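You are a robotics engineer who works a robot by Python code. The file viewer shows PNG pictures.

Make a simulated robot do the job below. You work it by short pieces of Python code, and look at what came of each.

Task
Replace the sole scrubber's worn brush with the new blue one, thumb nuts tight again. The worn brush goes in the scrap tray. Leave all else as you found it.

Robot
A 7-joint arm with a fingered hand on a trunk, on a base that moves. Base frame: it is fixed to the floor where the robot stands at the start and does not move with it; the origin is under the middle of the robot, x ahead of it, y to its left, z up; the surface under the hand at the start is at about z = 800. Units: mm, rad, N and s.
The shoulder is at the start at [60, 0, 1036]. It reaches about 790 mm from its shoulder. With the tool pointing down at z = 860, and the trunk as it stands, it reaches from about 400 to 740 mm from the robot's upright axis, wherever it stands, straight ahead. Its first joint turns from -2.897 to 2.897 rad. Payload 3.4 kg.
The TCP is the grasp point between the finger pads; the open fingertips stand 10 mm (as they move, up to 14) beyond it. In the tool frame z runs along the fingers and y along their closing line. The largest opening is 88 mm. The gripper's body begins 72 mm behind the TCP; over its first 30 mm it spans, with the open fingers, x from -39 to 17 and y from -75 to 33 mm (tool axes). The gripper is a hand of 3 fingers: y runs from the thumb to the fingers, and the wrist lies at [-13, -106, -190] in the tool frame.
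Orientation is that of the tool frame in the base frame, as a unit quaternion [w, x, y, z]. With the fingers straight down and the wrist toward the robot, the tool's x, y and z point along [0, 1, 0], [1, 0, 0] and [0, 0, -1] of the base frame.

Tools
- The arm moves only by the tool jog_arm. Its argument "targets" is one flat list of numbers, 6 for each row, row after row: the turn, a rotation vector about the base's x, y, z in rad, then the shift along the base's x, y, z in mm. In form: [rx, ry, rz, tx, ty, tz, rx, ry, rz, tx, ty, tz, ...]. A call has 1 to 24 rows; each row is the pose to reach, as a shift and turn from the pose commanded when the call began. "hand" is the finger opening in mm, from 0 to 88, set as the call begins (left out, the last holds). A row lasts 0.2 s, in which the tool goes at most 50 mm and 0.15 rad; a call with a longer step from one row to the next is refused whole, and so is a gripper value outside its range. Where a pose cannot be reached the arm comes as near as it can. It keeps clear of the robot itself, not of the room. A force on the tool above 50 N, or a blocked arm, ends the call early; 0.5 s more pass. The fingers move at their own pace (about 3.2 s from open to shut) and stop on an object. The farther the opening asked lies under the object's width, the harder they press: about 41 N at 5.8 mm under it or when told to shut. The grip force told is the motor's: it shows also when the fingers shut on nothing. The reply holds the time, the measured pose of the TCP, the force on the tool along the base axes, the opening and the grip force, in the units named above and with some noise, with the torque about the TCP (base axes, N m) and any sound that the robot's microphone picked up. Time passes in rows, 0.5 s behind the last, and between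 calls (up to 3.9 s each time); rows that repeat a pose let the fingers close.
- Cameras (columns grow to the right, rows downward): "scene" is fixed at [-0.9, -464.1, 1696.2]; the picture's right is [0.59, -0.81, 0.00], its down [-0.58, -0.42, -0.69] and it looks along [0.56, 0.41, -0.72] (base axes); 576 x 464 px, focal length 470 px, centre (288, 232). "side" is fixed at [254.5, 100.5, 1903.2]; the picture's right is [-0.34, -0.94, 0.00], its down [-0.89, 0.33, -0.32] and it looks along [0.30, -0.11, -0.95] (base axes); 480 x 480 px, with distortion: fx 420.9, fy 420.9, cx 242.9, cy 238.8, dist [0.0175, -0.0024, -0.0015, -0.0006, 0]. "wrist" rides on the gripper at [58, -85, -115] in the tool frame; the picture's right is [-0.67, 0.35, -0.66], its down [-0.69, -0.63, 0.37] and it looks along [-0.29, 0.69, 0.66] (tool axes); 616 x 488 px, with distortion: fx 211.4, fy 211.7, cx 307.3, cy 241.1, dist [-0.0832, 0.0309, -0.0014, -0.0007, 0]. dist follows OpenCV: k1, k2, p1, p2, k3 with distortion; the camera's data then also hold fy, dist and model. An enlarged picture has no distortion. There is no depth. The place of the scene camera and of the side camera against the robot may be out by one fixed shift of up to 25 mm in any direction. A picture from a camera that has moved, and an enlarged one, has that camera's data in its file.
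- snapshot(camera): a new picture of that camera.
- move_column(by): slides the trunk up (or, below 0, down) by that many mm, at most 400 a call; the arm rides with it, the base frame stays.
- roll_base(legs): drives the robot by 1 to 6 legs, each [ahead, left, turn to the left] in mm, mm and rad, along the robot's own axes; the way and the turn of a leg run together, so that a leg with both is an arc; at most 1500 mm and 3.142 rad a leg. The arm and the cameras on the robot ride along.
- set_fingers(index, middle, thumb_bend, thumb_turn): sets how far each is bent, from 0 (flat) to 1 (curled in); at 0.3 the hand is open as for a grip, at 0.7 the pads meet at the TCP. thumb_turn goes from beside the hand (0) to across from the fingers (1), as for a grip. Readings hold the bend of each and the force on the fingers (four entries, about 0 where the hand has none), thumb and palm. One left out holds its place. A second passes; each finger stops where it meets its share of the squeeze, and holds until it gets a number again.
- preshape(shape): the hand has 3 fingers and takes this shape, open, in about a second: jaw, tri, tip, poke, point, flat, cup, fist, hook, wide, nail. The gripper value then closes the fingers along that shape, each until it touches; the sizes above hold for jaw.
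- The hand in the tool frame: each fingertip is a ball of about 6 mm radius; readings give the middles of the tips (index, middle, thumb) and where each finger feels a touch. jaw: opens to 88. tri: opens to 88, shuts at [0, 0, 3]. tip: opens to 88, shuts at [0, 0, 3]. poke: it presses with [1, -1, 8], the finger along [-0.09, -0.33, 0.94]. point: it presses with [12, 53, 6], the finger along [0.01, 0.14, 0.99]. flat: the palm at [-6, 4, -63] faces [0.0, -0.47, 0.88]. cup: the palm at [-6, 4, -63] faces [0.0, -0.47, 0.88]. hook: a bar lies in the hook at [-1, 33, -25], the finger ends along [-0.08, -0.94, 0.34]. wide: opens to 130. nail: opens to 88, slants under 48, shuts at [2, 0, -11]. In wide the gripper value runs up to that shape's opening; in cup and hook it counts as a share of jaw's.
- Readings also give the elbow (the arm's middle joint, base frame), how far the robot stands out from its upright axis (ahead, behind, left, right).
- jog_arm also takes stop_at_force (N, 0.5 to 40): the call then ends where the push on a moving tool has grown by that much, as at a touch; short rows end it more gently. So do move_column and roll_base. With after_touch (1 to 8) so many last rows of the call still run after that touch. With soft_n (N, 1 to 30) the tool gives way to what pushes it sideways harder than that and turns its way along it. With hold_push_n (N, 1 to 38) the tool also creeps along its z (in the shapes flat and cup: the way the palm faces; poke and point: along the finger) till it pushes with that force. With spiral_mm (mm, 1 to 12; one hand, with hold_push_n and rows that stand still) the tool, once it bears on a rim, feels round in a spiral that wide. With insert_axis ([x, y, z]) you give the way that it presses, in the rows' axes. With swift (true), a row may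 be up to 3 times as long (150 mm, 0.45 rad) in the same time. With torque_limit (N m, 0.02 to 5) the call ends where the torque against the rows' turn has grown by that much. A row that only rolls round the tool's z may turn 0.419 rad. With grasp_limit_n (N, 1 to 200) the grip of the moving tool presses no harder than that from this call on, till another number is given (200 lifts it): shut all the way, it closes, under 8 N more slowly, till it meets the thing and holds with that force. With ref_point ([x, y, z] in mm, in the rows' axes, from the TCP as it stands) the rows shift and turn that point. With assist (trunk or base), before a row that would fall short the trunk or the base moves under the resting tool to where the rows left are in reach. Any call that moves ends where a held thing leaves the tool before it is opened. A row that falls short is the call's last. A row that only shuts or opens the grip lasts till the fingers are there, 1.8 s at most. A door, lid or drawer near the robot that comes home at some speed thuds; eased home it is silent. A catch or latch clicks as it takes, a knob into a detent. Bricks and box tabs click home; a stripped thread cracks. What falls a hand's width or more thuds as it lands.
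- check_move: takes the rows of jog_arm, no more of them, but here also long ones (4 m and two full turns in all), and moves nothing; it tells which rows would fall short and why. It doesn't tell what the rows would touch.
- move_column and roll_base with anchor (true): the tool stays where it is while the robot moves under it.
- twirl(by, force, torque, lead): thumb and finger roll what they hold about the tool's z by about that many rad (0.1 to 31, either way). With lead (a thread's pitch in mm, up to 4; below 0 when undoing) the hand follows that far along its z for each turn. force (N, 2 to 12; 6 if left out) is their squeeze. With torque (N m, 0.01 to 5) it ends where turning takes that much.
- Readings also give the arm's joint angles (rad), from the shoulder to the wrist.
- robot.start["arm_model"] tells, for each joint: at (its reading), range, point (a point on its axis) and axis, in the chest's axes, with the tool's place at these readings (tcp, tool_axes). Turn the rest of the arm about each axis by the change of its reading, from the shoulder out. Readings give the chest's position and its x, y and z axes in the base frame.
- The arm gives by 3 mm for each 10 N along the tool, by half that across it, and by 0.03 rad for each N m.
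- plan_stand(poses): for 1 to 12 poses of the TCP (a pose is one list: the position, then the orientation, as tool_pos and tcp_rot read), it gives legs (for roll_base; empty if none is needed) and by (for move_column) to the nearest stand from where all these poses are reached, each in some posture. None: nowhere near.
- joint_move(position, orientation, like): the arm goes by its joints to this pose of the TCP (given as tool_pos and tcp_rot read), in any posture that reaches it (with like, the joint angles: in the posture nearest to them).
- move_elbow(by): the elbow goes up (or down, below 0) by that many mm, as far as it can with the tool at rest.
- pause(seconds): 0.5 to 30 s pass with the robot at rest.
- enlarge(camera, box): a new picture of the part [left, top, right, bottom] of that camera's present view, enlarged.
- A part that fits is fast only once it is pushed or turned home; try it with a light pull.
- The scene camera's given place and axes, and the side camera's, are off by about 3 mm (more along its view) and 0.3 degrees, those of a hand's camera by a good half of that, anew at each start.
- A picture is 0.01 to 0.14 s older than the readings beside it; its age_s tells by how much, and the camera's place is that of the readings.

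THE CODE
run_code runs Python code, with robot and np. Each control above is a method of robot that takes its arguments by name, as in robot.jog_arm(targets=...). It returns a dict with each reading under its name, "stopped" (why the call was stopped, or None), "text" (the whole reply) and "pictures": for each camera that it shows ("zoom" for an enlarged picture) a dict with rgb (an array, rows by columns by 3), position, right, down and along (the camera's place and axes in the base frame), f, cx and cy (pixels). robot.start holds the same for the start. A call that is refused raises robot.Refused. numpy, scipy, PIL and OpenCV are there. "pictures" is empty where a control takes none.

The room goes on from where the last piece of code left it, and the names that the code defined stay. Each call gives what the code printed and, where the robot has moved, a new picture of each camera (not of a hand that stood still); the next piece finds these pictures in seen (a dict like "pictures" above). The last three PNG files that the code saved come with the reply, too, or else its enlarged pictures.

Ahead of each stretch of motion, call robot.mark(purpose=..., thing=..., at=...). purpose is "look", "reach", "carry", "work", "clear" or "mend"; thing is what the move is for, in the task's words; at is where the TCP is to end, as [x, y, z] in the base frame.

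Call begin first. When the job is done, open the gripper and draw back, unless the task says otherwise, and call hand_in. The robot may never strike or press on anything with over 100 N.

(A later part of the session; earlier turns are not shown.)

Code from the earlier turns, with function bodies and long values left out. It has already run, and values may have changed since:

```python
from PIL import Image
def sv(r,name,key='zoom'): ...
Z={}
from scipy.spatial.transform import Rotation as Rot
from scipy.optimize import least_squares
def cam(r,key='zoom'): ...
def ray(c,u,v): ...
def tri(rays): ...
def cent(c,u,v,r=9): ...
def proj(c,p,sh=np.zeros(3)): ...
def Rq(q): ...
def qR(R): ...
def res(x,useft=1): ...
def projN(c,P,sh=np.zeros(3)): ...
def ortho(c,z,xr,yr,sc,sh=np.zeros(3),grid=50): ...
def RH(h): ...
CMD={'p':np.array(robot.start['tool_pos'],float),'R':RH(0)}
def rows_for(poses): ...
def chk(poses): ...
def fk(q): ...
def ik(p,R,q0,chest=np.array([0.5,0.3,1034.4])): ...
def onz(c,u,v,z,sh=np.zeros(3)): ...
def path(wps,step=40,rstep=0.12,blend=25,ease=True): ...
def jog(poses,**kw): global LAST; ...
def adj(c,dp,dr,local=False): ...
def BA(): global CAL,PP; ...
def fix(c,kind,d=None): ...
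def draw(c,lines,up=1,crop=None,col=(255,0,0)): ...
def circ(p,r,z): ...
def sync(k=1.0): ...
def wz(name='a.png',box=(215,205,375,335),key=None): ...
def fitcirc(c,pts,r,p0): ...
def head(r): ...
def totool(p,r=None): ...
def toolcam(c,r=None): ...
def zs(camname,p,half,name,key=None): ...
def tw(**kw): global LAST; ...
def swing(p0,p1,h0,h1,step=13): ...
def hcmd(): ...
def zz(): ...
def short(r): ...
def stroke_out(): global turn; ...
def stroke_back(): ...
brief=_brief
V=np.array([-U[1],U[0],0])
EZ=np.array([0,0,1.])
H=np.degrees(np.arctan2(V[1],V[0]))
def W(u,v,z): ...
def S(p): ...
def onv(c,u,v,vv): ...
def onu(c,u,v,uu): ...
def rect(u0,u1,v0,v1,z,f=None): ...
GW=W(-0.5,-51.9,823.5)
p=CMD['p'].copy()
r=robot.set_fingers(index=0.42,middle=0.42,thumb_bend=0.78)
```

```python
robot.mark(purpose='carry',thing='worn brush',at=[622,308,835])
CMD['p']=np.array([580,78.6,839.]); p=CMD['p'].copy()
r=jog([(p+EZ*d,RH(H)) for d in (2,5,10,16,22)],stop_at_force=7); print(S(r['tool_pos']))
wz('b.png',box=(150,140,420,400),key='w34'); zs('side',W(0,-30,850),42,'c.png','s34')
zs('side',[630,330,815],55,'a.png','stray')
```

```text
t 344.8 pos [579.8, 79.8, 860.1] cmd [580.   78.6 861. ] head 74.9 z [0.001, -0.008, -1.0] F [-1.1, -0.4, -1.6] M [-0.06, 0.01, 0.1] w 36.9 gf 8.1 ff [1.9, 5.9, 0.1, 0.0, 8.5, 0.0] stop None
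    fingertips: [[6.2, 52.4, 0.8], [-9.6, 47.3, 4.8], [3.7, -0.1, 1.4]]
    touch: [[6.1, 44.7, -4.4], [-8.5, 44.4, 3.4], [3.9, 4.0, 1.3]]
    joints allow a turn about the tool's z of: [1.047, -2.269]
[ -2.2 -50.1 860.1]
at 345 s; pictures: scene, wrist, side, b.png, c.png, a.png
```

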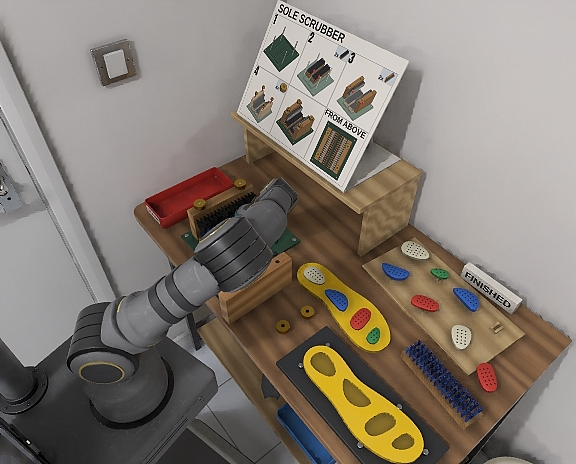

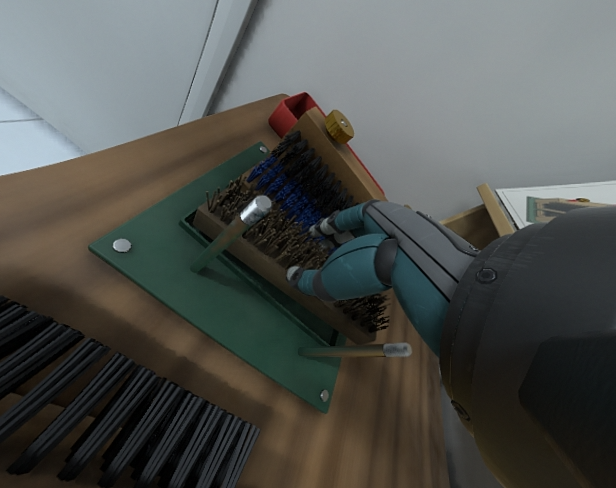

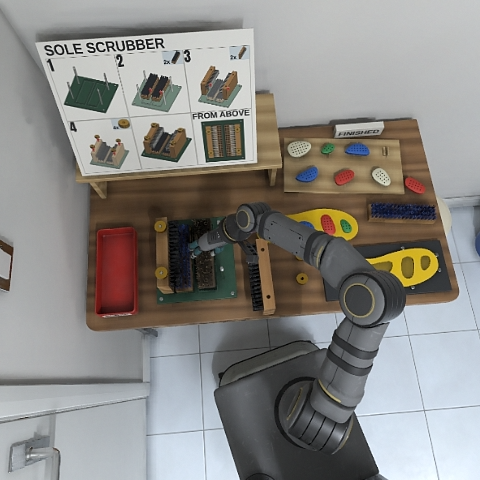

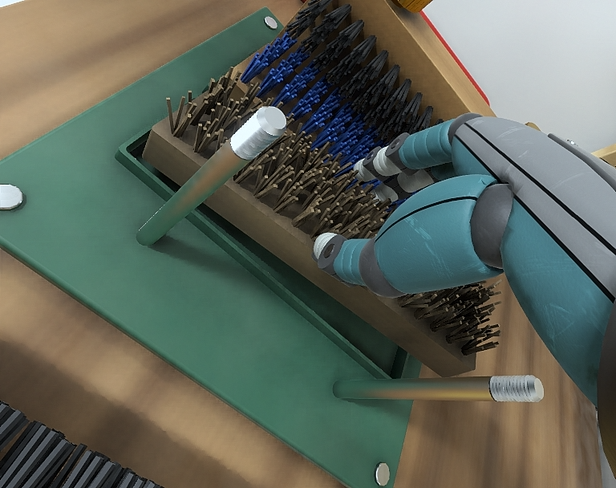

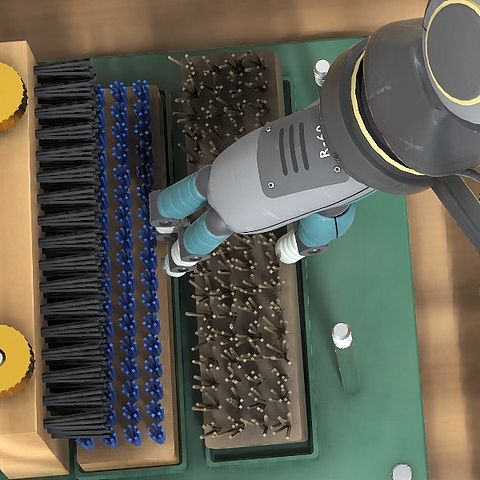

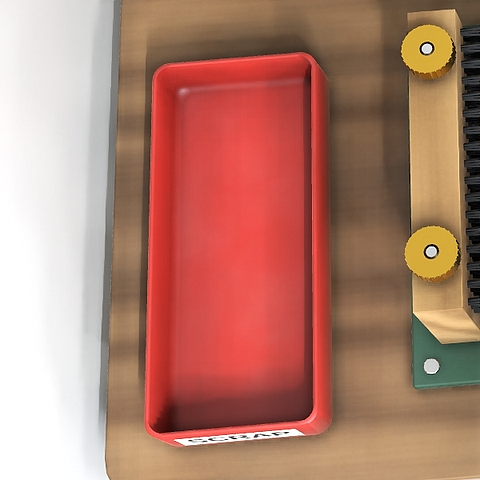

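```python
def pose_fit(views,p0,h0,prior=None):
    # views: list of (camera, [(model point, pixel)])
    def f(x):
        R=Rot.from_euler('ZYX',x[3:],degrees=True); r=[]
        for c,pp in views:
            for m,uv in pp: r+=list(proj(c,x[:3]+R.apply(m))-uv)
        return np.r_[r,(x[3:]-[h0,0,0])/10]
    s=least_squares(f,np.r_[p0,h0,0,0]); return s.x,np.round(s.fun,1)
HU=H-90
cw=fix(Z['w34'],'w'); cs=fix(Z['s34'],'side')
x,e=pose_fit([(cw,[((-89.5,-21.2,18),(152,130)),((-89.5,-21.2,0),(142,162)),((89.5,-21.2,18),(476,368)),((89.5,-21.2,0),(447,377))]),(cs,[((89.5,-21.2,18),(274,50)),((-89.5,-21.2,0),(308,440)),((-89.5,21.2,0),(209,449))])],W(0,-30,828),HU)
print(S(x[:3]),x[3]-HU,x[4:],e,totool(x[:3]))
ct,cst=fix(Z['t1'],'scene'),fix(Z['stray'],'side')
for a,b in (((54,263),(149,430)),((146,356),(313,417)),((413,88),(157,66)),((519,170),(311,55))):
    p,e=tri([ray(ct,*a),ray(cst,*b)]); print(p,S(p),e)
print([S(onz(cst,*uv,835)) for uv in [(149,240),(314,240),(235,57),(232,427),(146,410),(153,85),(316,400),(313,70)]])
print('wall',S(onz(cst,108,400,800)),S(onz(cst,121,20,800)))
```

```text
[  4.3  -28.17 828.14] -0.27989369135748454 [-11.41  -6.48] [-3.4  1.7 -2.3 -3.2 -0.8  2.4  1.   2.5 -4.9 -1.4 -5.6 -0.1  2.2 -1.8 -0.  -1.1 -0.6] [-6.49 22.15 31.82]
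[533.21 404.56 833.87] [-132.7   250.92  833.87] [1.23, 1.23]
[508.88 312.44 837.42] [-131.9   155.65  837.42] [0.61, 0.61]
[746.38 345.71 839.59] [ 88.44 250.31 839.59] [1.37, 1.37]
[724.92 254.19 837.85] [ 91.85 156.36 837.85] [1.96, 1.96]
[array([-18.54, 253.48, 835.  ]), array([-26.75, 155.68, 835.  ]), array([ 93.55, 203.99, 835.  ]), array([-133.94,  202.8 ,  835.  ]), array([-119.98,  252.4 ,  835.  ]), array([ 79.44, 253.76, 835.  ]), array([-122.38,  154.61,  835.  ]), array([ 81. , 156.2, 835. ])]
wall [-105.41  286.97  800.  ] [138.71 287.19 800.  ]
at 345 s; pictures: none, as the robot has not moved
```

```python
p=CMD['p'].copy()
r=jog([(p+EZ*d,RH(H)) for d in (3,8,14,20)],stop_at_force=7); print(S(r['tool_pos']))
wz('b.png',box=(150,140,420,400),key='w35'); zs('side',W(0,-30,850),42,'c.png','s35')
```

```text
t 346.1 pos [580.1, 79.8, 880.7] cmd [580.   78.6 881. ] head 74.8 z [0.001, -0.008, -1.0] F [-0.1, -0.5, -1.4] M [-0.02, 0.01, 0.02] w 36.8 gf 8.0 ff [2.5, 5.5, 0.0, 0.0, 7.8, 0.0] stop None
    fingertips: [[6.2, 52.4, 0.8], [-9.6, 47.3, 4.8], [5.3, 0.4, -0.1]]
    touch: [[5.5, 46.3, -4.2], [-9.8, 43.7, 4.2], [5.4, 5.3, 1.5]]
    joints allow a turn about the tool's z of: [1.047, -2.269]
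[ -1.92 -50.02 880.7 ]
at 346 s; pictures: scene, wrist, side, b.png, c.png
```

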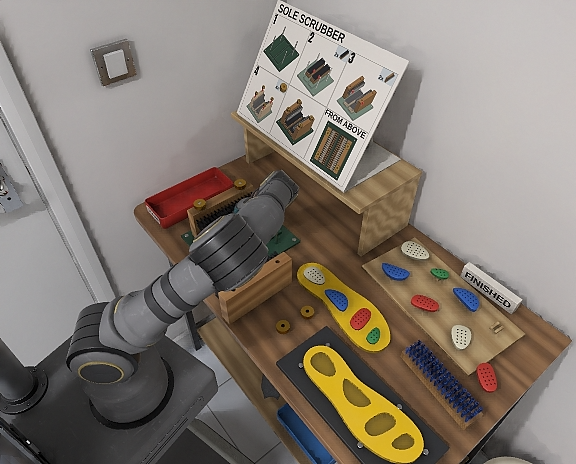

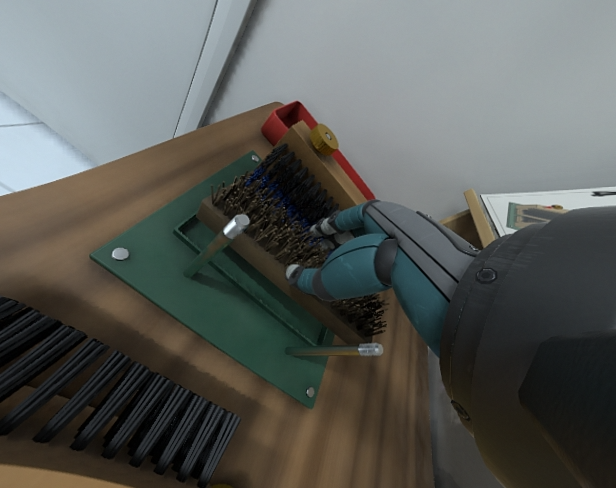

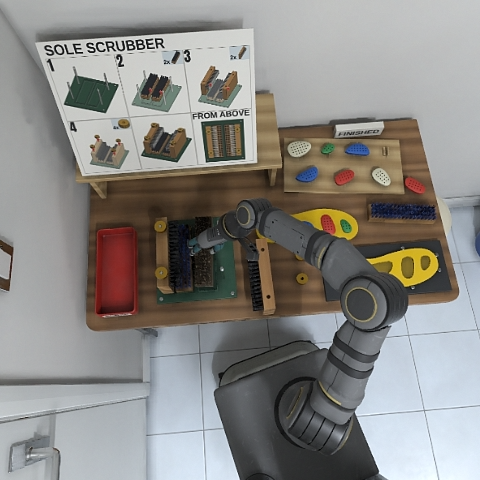

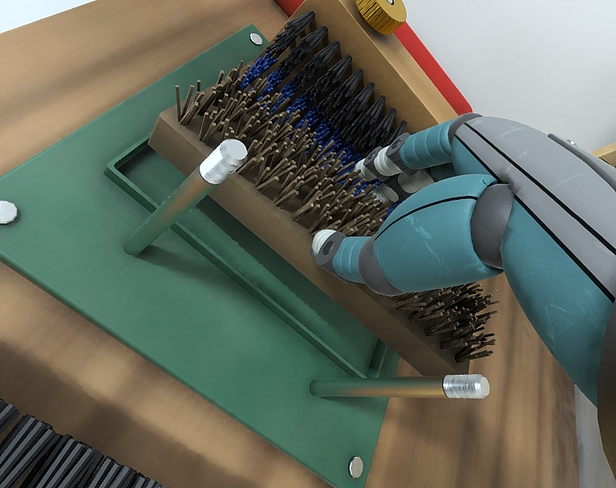

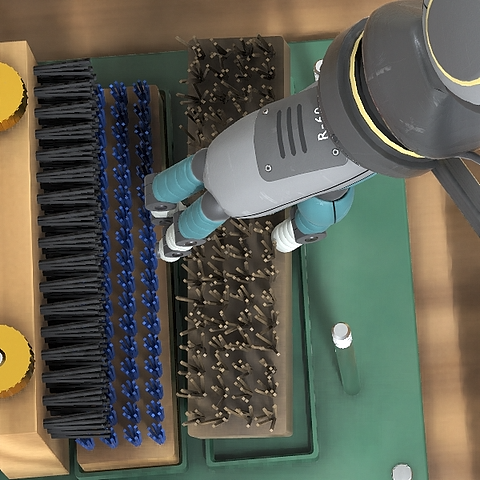

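```python
TR=W(-24,184,836)
robot.mark(purpose='carry',thing='worn brush',at=TR.tolist())
p=CMD['p'].copy()
P=path([((p[0],p[1],985),RH(H)),(W(-24,184,985),RH(H)),(W(-24,184,872),RH(H))],step=30,blend=35); print(len(P))
for q,_ in P: print(S(q),end=' ')
c=chk(P)
if 'every row' in c['text']:
    r=jog(P); print(S(r['tool_pos']),r['joint angles'],r['elbow'])
    wz('b.png',box=(150,140,420,400),key='w36'); zs('side',[630,330,815],55,'a.png','s36')
```

```text
17
[ -1.7  -51.2  892.12] [ -1.7  -51.2  919.92] [ -1.7  -51.2  947.72] [ -2.36 -44.23 974.  ] [ -4.68 -19.75 984.77] [ -7.3    7.92 985.  ] [ -9.93  35.59 985.  ] [-12.55  63.27 985.  ] [-15.18  90.94 985.  ] [-17.8  118.62 985.  ] [-20.42 146.29 985.  ] [-22.92 172.58 978.36] [-23.97 183.73 954.  ] [-24.   184.   926.21] [-24.   184.   898.41] [-24.   184.   880.34] [-24. 184. 872.] every row is in reach
fingertips at the last pose, as now bent (base frame): [[628.0, 365.0, 870.0], [643.0, 356.0, 867.0], [616.0, 315.0, 872.0]]
t 350.5 pos [620.6, 312.8, 871.4] cmd [620.44 311.37 872.  ] head 74.8 z [0.003, -0.008, -1.0] F [-0.2, -1.1, -1.4] M [-0.03, 0.02, 0.02] w 36.8 gf 8.3 ff [2.6, 5.5, 0.0, 0.0, 7.9, 0.0] stop None
    fingertips: [[6.2, 52.4, 0.8], [-9.6, 47.3, 4.8], [5.3, 0.4, -0.1]]
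    touch: [[6.2, 46.3, -5.1], [-10.0, 44.3, 4.3], [5.0, 5.1, 0.1]]
    joints allow a turn about the tool's z of: [2.269, -0.524]
[-24.22 185.42 871.4 ] [0.059, 1.011, 0.834, 1.25, -0.26, 0.67, -0.812] [380.3, 9.6, 1156.2]
at 351 s; pictures: scene, wrist, side, b.png, a.png
```

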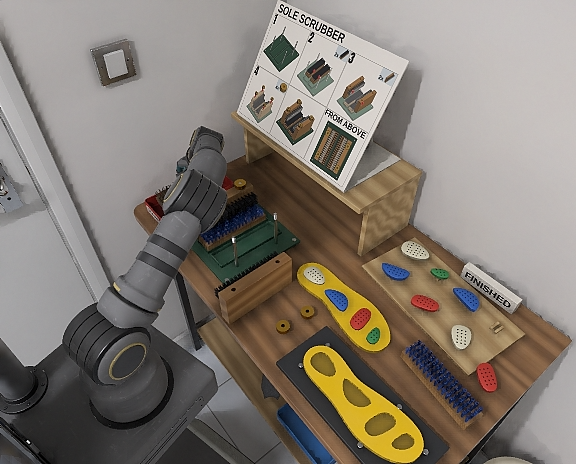

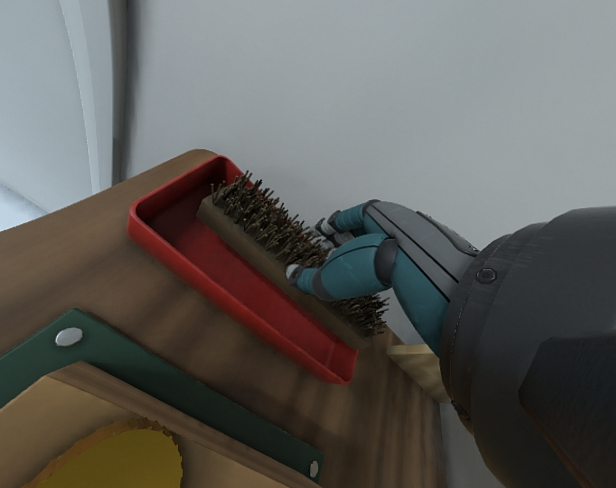

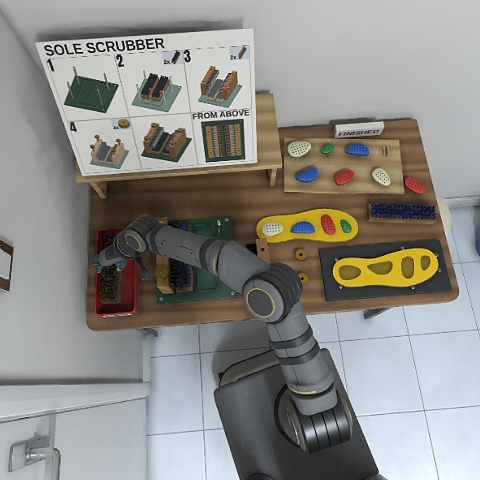

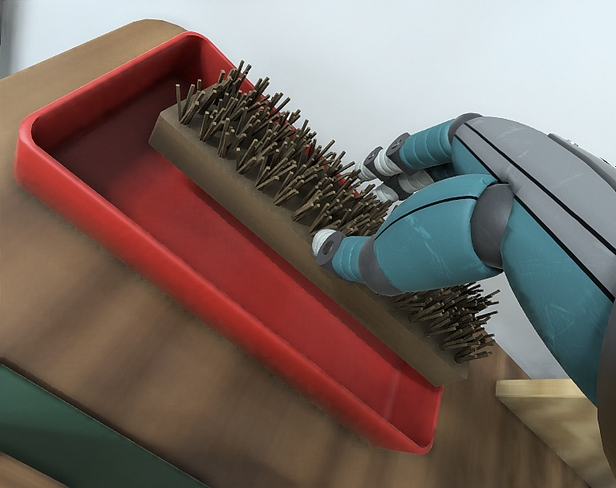

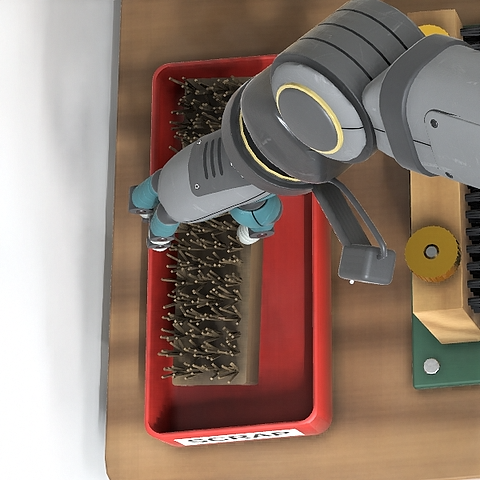

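```python
zs('scene',W(0,-30,815),48,'c.png','cpocket')
p=CMD['p'].copy()
r=jog([(p-EZ*d-V*min(d/10,1.5),RH(H)) for d in (5,11,16,20,24,27,30,32,34,36,38,40)],stop_at_force=3); print(S(r['tool_pos']))
wz('b.png',box=(150,140,420,400),key='w37'); zs('side',[630,330,815],55,'a.png','s37')
```

```text
t 353.6 pos [620.9, 312.9, 836.1] cmd [620.9 312.9 836.1] head 74.7 z [0.002, -0.002, -1.0] F [0.3, -0.8, 1.3] M [0.07, 0.02, 0.04] w 36.8 gf 8.7 ff [3.3, 5.3, 0.1, 0.0, 8.2, 0.1] stop stopped in row 12: the force on the tool changed by as much as was asked; the commanded pose now lies on the row's line, as far along as the tool got
    fingertips: [[5.6, 52.8, 0.7], [-9.6, 47.3, 4.8], [5.3, 0.4, -0.1]]
    touch: [[5.4, 45.5, -8.7], [-10.2, 44.1, 3.6], [4.9, 4.5, 1.0]]
    joints allow a turn about the tool's z of: [2.269, -0.698]
    stopped in row 12: the force on the tool changed by as much as was asked; the commanded pose now lies on the row's line, as far along as the tool got
[-23.96 185.6  836.1 ]
at 354 s; pictures: scene, wrist, side, c.png, b.png, a.png
```

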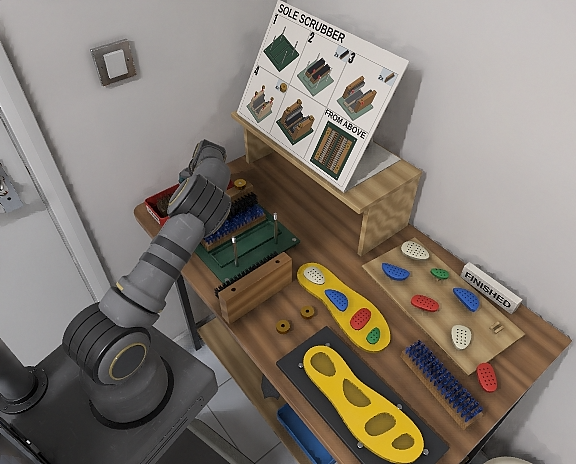

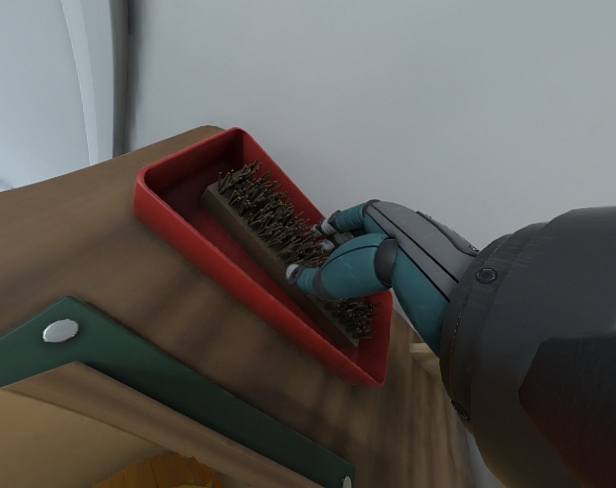

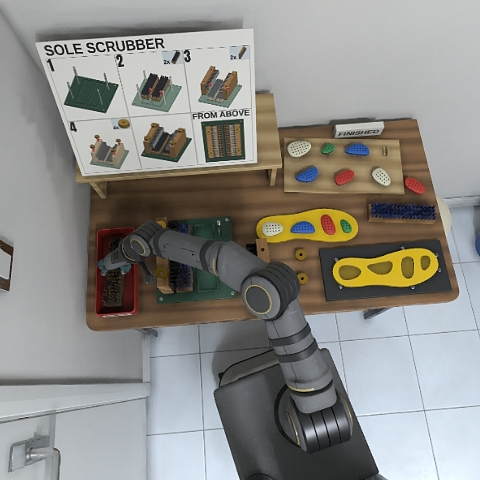

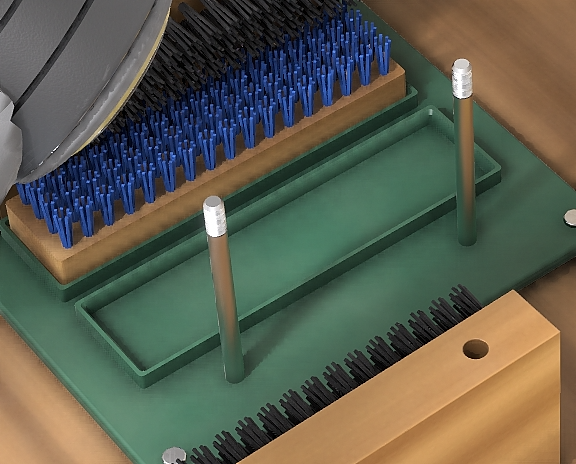

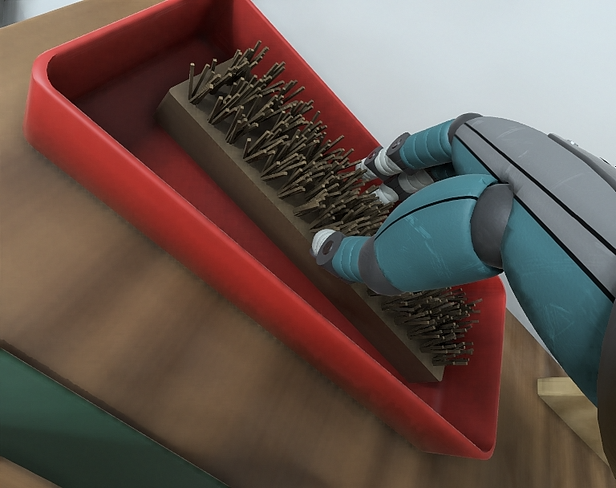

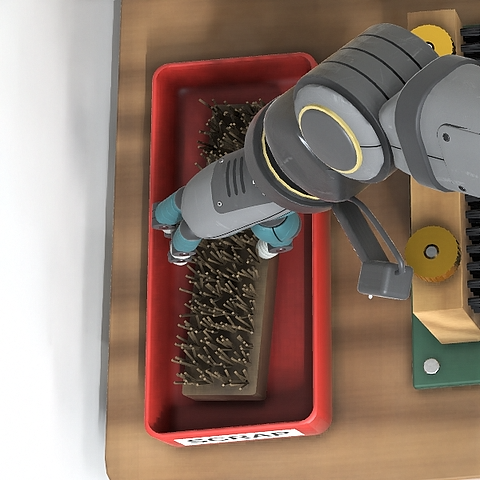

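```python
robot.mark(purpose='clear',thing='worn brush',at=W(-24,184,950).tolist())
r=robot.set_fingers(index=0.25,middle=0.26,thumb_bend=0.69); LAST=r; brief(r)
wz('b.png',box=(150,140,420,400),key='w38')
cn,cp=fix(Z['n1'],'scene'),fix(Z['p6'],'side')
a,b=89.5,21.2
x,e=pose_fit([(cp,[((-a,-b,18),(53,270)),((-a,-b,0),(43,289)),((-a,b,18),(51,193)),((-a,b,0),(39,211)),((a,-b,18),(428,288)),((a,-b,0),(409,307))]),(cn,[((-a,-b,18),(97,96)),((-a,-b,0),(91,117)),((a,-b,18),(383,427)),((a,-b,0),(373,445)),((a,b,18),(458,369))])],[515,-440,800],-113)
print(x,e); NB=x.copy()
def boxlines(x,a=89.5,b=21.2,hs=(0,18)):
    R=Rot.from_euler('ZYX',x[3:],degrees=True); f=lambda u,v,z: x[:3]+R.apply([u,v,z])
    return [rect(-a,a,-b,b,z,f) for z in hs]
Image.fromarray(draw(cn,boxlines(x),1)).save('a.png'); Image.fromarray(draw(cp,boxlines(x),1)).save('c.png')
```

```text
t 355.0 pos [621.1, 311.1, 835.8] cmd [620.9 312.9 836.1] head 74.7 z [0.001, -0.004, -1.0] F [0.0, 0.1, -0.1] M [-0.01, -0.02, -0.03] w 49.6 gf 0.1 ff [0.0, 0.1, 0.0, 0.0, 0.0, 0.0] stop None
    mean force: [0.06, 0.19, 0.19]
    fingertips: [[6.6, 55.6, -0.8], [-8.7, 56.2, 3.5], [0.9, -8.6, 2.4]]
[ 518.94 -445.8   802.93 -113.09   -0.76   -0.9 ] [-0.4  3.9 -0.2 -1.1 -2.4  0.9 -0.1 -2.2 -1.   2.2  2.7 -3.   0.2 -0.9 -0.6 -1.7  2.  -1.1  0.1 -1.3 -0.6  4.9 -0.  -0.1 -0.1]
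at 355 s; pictures: scene, wrist, side, b.png, a.png, c.png
```

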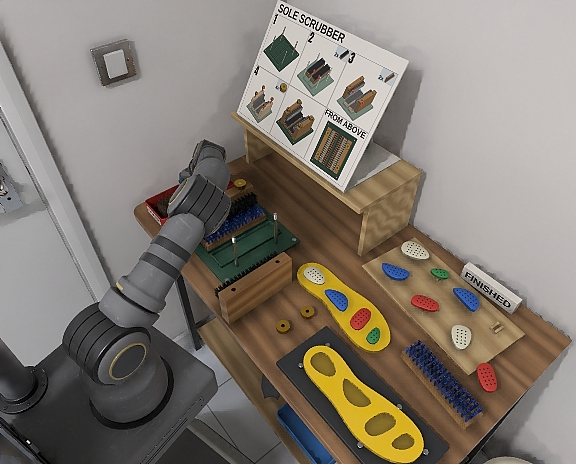

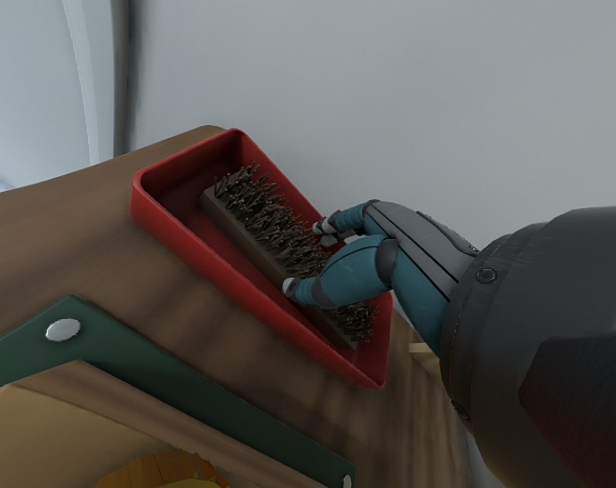

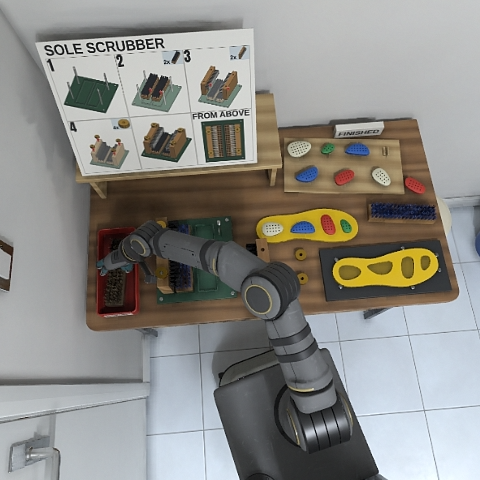

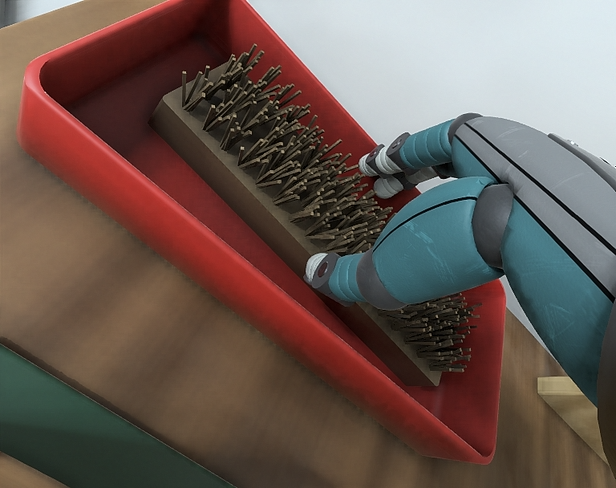

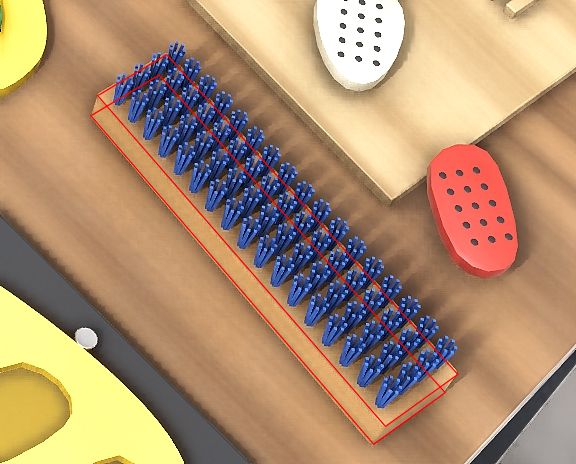

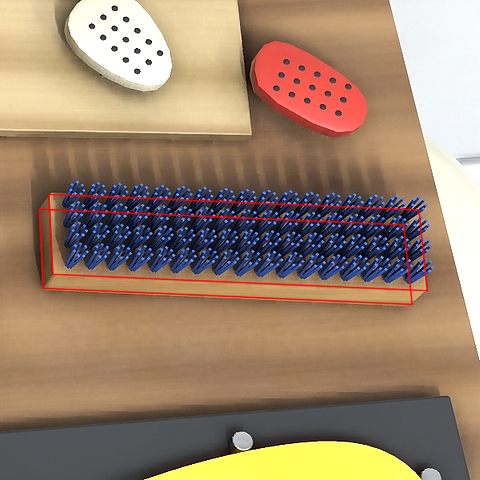

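```python
HN=NB[3]+90
GN=np.r_[NB[:2],836.]-RH(HN).apply([-1.5,16,0])
robot.mark(purpose='reach',thing='new blue brush',at=GN.tolist())
CMD['p']=np.array([621,311.3,836.]); p=CMD['p'].copy()
P=path([((p[0],p[1],965),RH(H)),((560,-110,965),RH(20)),((GN[0],GN[1],925),RH(HN)),(GN+EZ*35,RH(HN))],step=47,blend=50); print(len(P),max(np.linalg.norm(np.diff([q for q,_ in P],axis=0),axis=1)))
print([np.round(S(q)) for q,_ in P[:8]])
c=chk(P)
if 'every row' in c['text']:
    r=jog(P); print(r['joint angles'],r['elbow'])
    r=robot.set_fingers(index=0.32,middle=0.32,thumb_bend=0.62); LAST=r; brief(r)
    wz('b.png',box=(150,140,420,400),key='w39'); zs('side',GN,48,'a.png','s39'); zs('scene',GN,70,'c.png','c39'); r39=LAST
```

```text
22 44.86767771834813
[array([-23., 184., 854.]), array([-23., 184., 899.]), array([-23., 178., 943.]), array([-18., 142., 965.]), array([-13.,  97., 965.]), array([ -7.,  53., 965.]), array([ -2.,   8., 965.]), array([  4., -36., 965.])]
every row is in reach
fingertips at the last pose, as now bent (base frame): [[558.0, -454.0, 871.0], [552.0, -468.0, 867.0], [497.0, -434.0, 867.0]]
t 360.5 pos [504.8, -438.4, 871.6] cmd [ 504.81 -438.14  871.  ] head -23.0 z [-0.004, -0.008, -1.0] F [-0.1, -0.1, 0.5] M [-0.03, 0.02, -0.02] w 47.2 gf 0.1 ff [0.0, 0.0, 0.0, 0.0, 0.1, 0.1] stop None
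    fingertips: [[5.3, 53.7, 0.4], [-8.7, 56.2, 3.5], [0.5, -8.3, 3.2]]
    joints allow a turn about the tool's z of: [2.094, -0.873]
[1.346, 0.808, 0.499, 1.407, 0.066, 0.464, -0.738] [207.3, -199.1, 1191.3]
t 361.4 pos [504.5, -437.4, 870.6] cmd [ 504.81 -438.14  871.  ] head -23.0 z [-0.004, -0.008, -1.0] F [0.0, 0.2, 0.3] M [-0.01, 0.0, 0.0] w 47.6 gf 0.0 ff [0.0, 0.0, 0.0, 0.0, 0.0, 0.1] stop None
    mean force: [-0.39, -0.19, 0.05]
    fingertips: [[4.4, 47.2, 3.1], [-9.1, 48.9, 3.0], [0.5, -15.7, 2.7]]
at 361 s; pictures: scene, wrist, side, b.png, a.png, c.png
```

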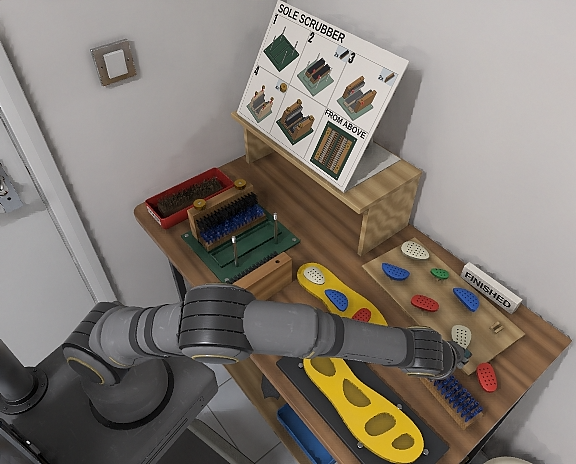

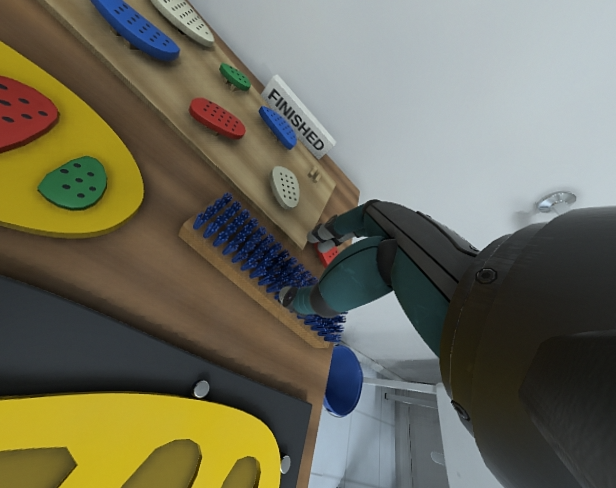

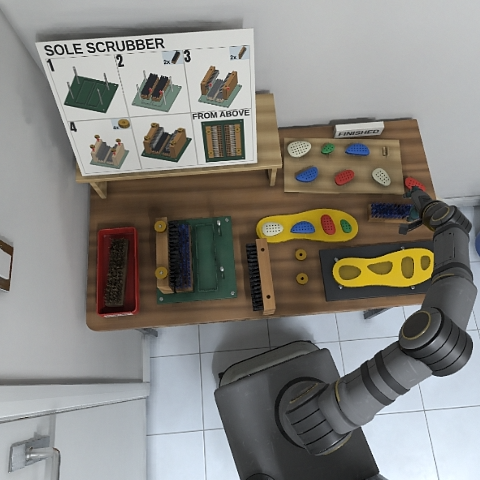

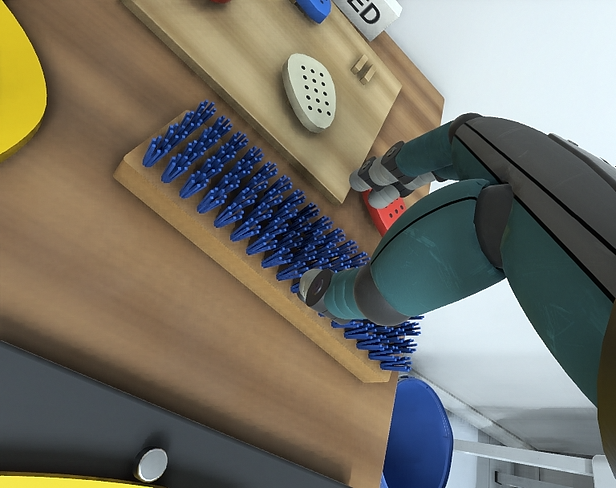

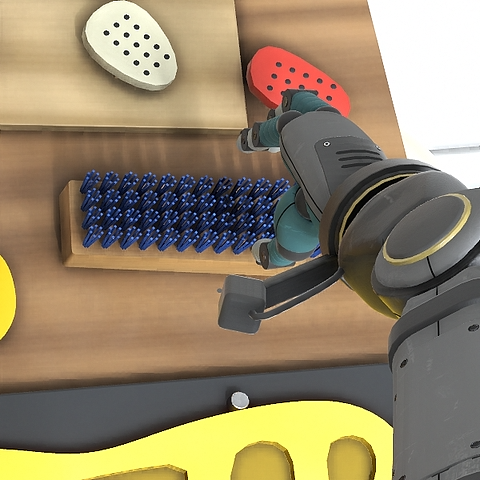

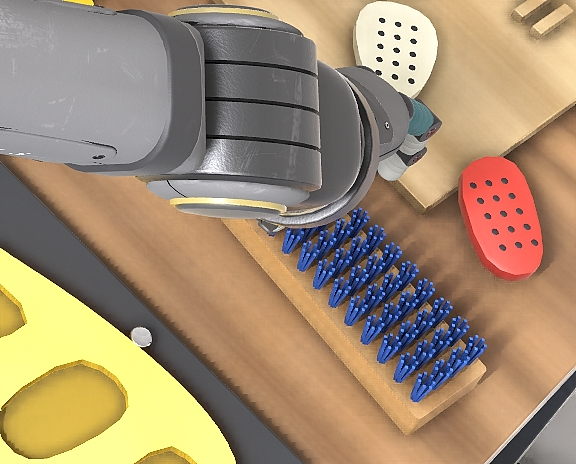

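```python
cw=fix(Z['w39'],'w')
x0_=NB.copy(); x0_[2]=801; x0_[4:]=0
Image.fromarray(draw(cw,boxlines(x0_),2)).save('a.png')
x,e=pose_fit([(cw,[((-a,-b,18),(123,158)),((-a,-b,0),(112,177)),((-a,b,18),(188,109)),((a,-b,18),(389,381)),((a,-b,0),(364,382))])],NB[:3],-113); print(x,e,totool(x[:3]))
zs('side',W(0,-30,812),42,'b.png','spk'); zs('scene',W(0,-30,812),48,'c.png','cpk')
L=[rect(-91,91,-52.5,-7,814)]
Image.fromarray(draw(fix(Z['spk'],'side'),L,2)).save('b.png'); Image.fromarray(draw(fix(Z['cpk'],'scene'),L,2)).save('c.png')
```

```text
[ 519.7  -447.88  802.71 -111.63    2.15   -1.48] [ 1.   1.3 -0.6 -1.7 -0.7  0.2 -1.1  0.3  1.4 -0.   0.1  0.2 -0.1] [-3.11 18.16 67.9 ]
at 361 s; pictures: a.png, b.png, c.png
```

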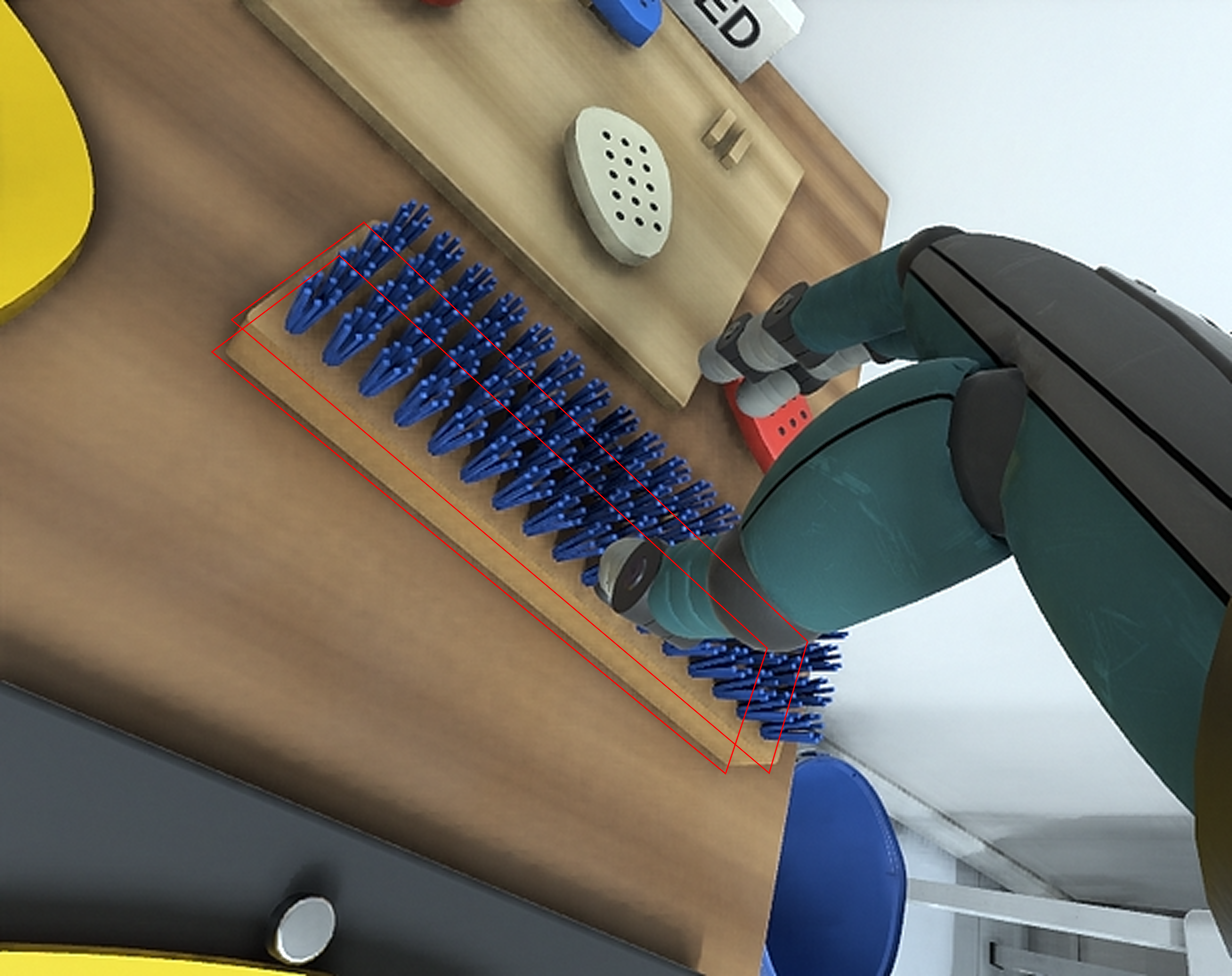

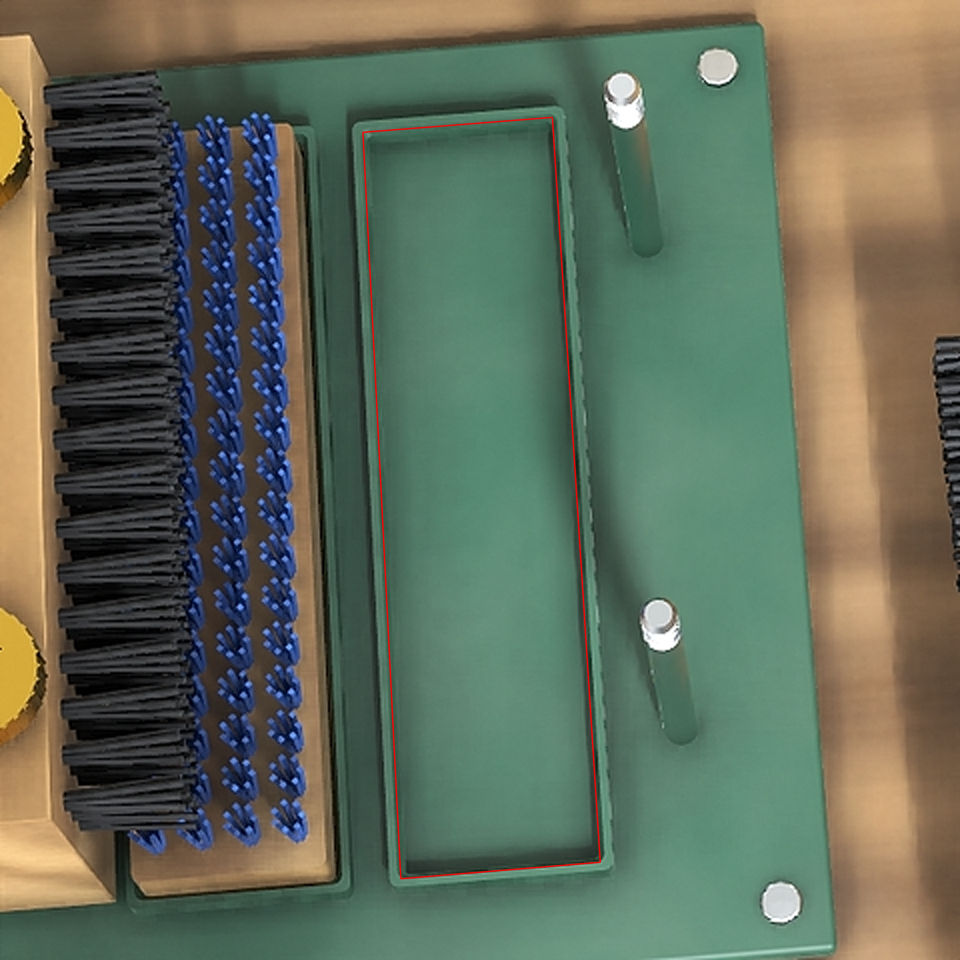

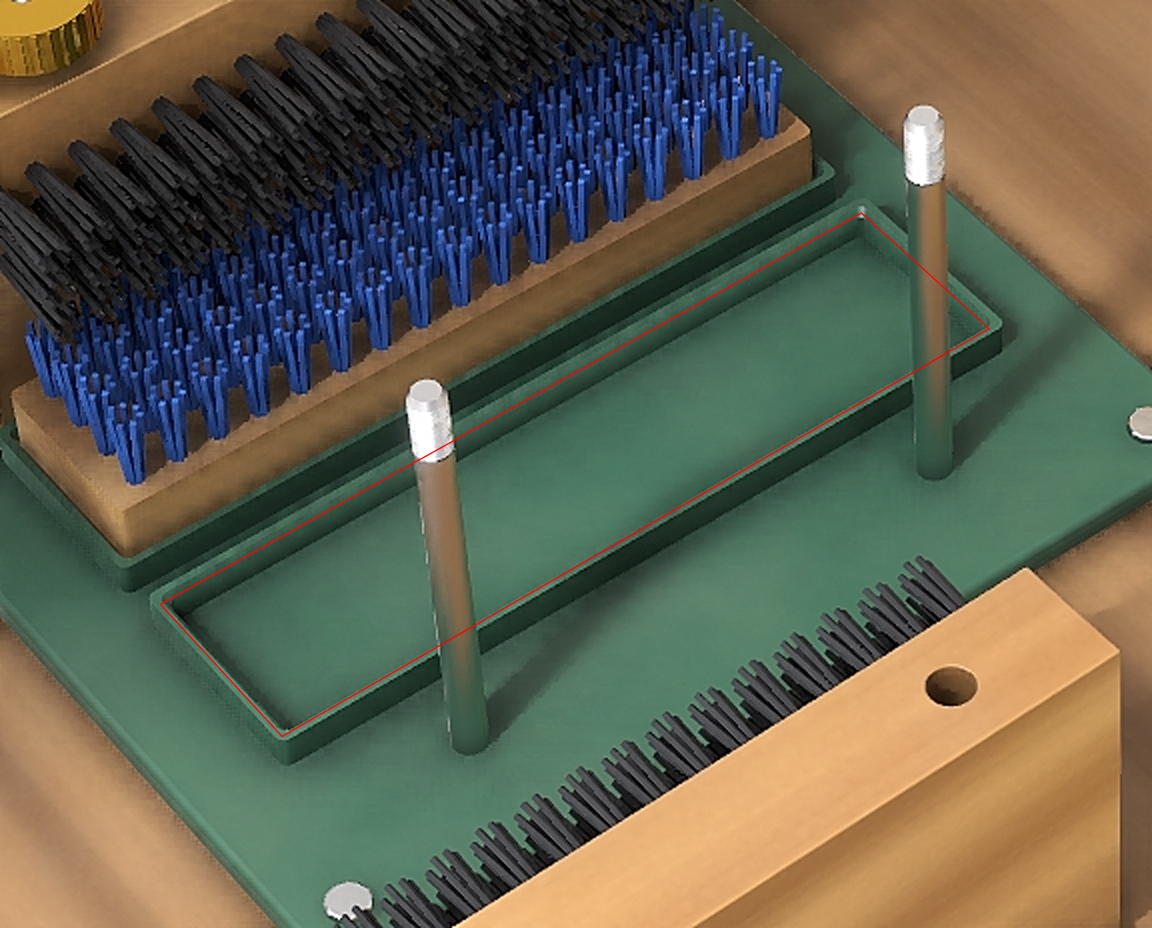

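```python
sync(0.6); HN=-22.8
GN=np.r_[520,-447.3,836.5]-RH(HN).apply([-1.5,16,0])
r=jog(path([(GN,RH(HN))],step=14))
r=robot.set_fingers(index=0.42,middle=0.42,thumb_bend=0.75); LAST=r; brief(r); print(r['bend'])
wz('b.png',box=(150,140,420,400),key='w40'); zs('side',GN,48,'a.png','s40'); wz('c.png'); r40=LAST
```

```text
t 363.0 pos [505.3, -440.3, 836.8] cmd [ 505.83 -439.72  836.5 ] head -23.0 z [-0.004, -0.008, -1.0] F [0.4, 0.3, 0.2] M [-0.01, -0.01, -0.02] w 48.4 gf 0.0 ff [0.0, 0.1, 0.0, 0.0, 0.1, 0.0] stop None
    fingertips: [[4.3, 48.0, 2.7], [-9.1, 48.9, 3.0], [1.4, -15.3, 3.2]]
    joints allow a turn about the tool's z of: [2.094, -0.873]
t 364.2 pos [504.8, -440.3, 836.9] cmd [ 505.83 -439.72  836.5 ] head -23.0 z [-0.006, -0.009, -1.0] F [0.3, 0.2, -0.4] M [0.01, 0.05, -0.05] w 33.7 gf 12.3 ff [4.1, 8.3, 0.0, 0.0, 12.5, 0.1] stop None
    mean force: [0.12, 0.07, -0.07]
    fingertips: [[5.4, 44.7, 2.7], [-10.8, 41.8, 3.2], [3.2, -4.5, 1.4]]
    touch: [[5.7, 40.7, -2.2], [-9.9, 38.9, 3.3], [2.1, 0.5, 1.9]]
[0.35, 0.37, 0.75, 1.0]
at 364 s; pictures: scene, wrist, side, b.png, a.png, c.png
```

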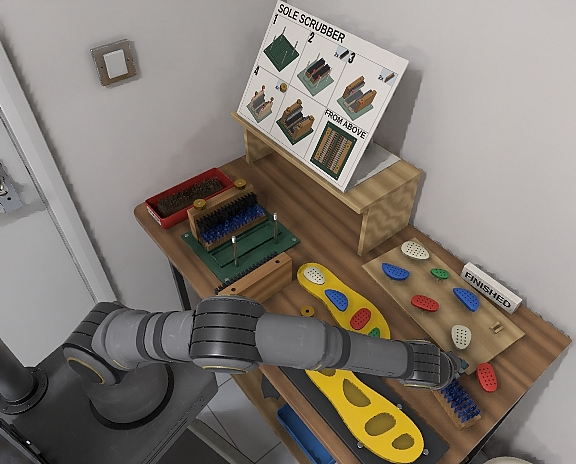

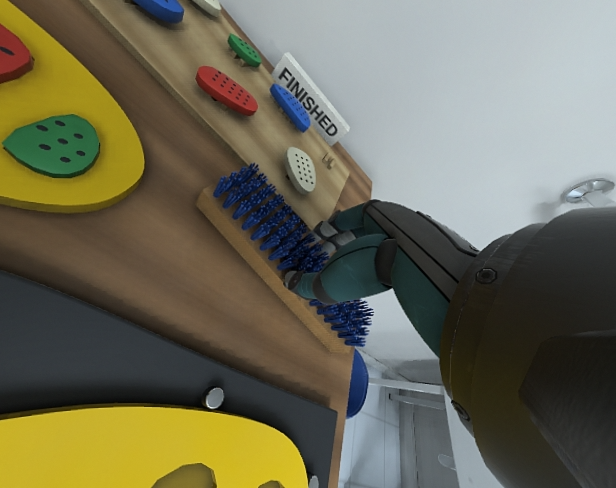

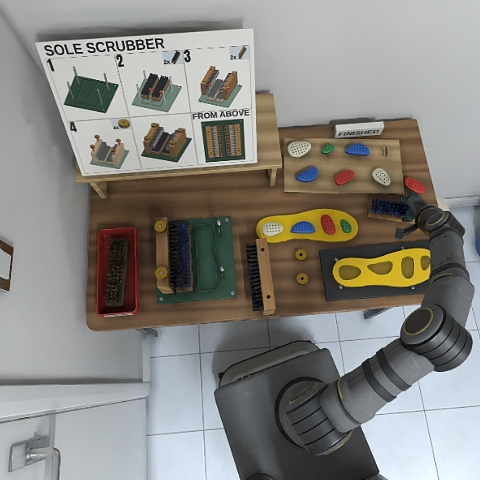

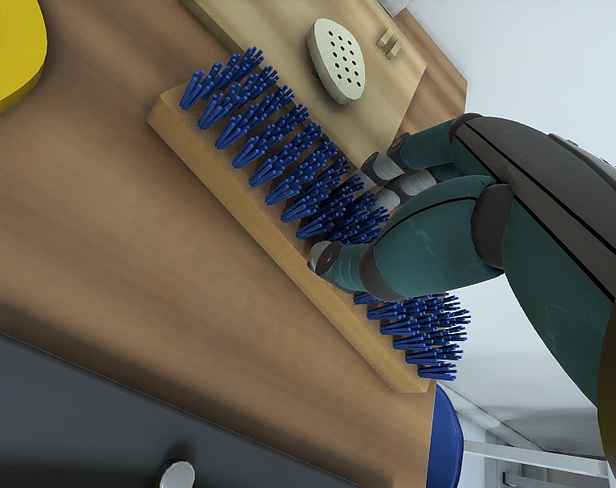

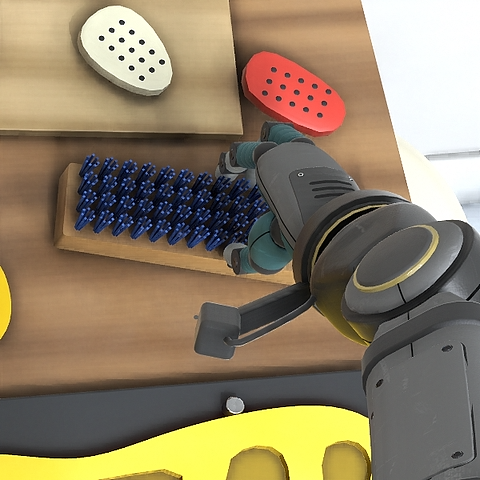

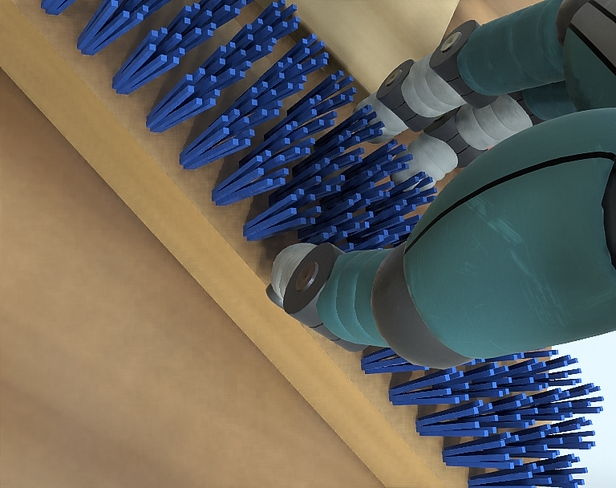

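```python
robot.mark(purpose='carry',thing='new blue brush',at=W(0,-49,844).tolist())
p=CMD['p'].copy()
r=jog([(p+EZ*d,RH(HN)) for d in (3,9,17,26,33,36)])
wz('b.png',box=(150,140,420,400),key='w41'); zs('side',GN,48,'a.png','s41'); zs('scene',GN,70,'c.png','c41'); r41=LAST
```

```text
t 365.8 pos [505.0, -439.9, 873.4] cmd [ 505.83 -439.72  872.5 ] head -23.0 z [-0.006, -0.009, -1.0] F [0.2, -0.6, -1.0] M [0.03, 0.06, -0.01] w 33.4 gf 9.2 ff [3.0, 6.7, 0.0, 0.1, 9.9, 0.0] stop None
    fingertips: [[5.4, 38.4, 2.5], [-9.3, 38.5, 2.7], [-3.1, -9.5, 3.0]]
    touch: [[6.2, 35.0, 3.1], [-10.1, 36.8, 2.9], [-4.0, -4.6, 2.9]]
    joints allow a turn about the tool's z of: [2.094, -0.873]
at 366 s; pictures: scene, wrist, side, b.png, a.png, c.png
```

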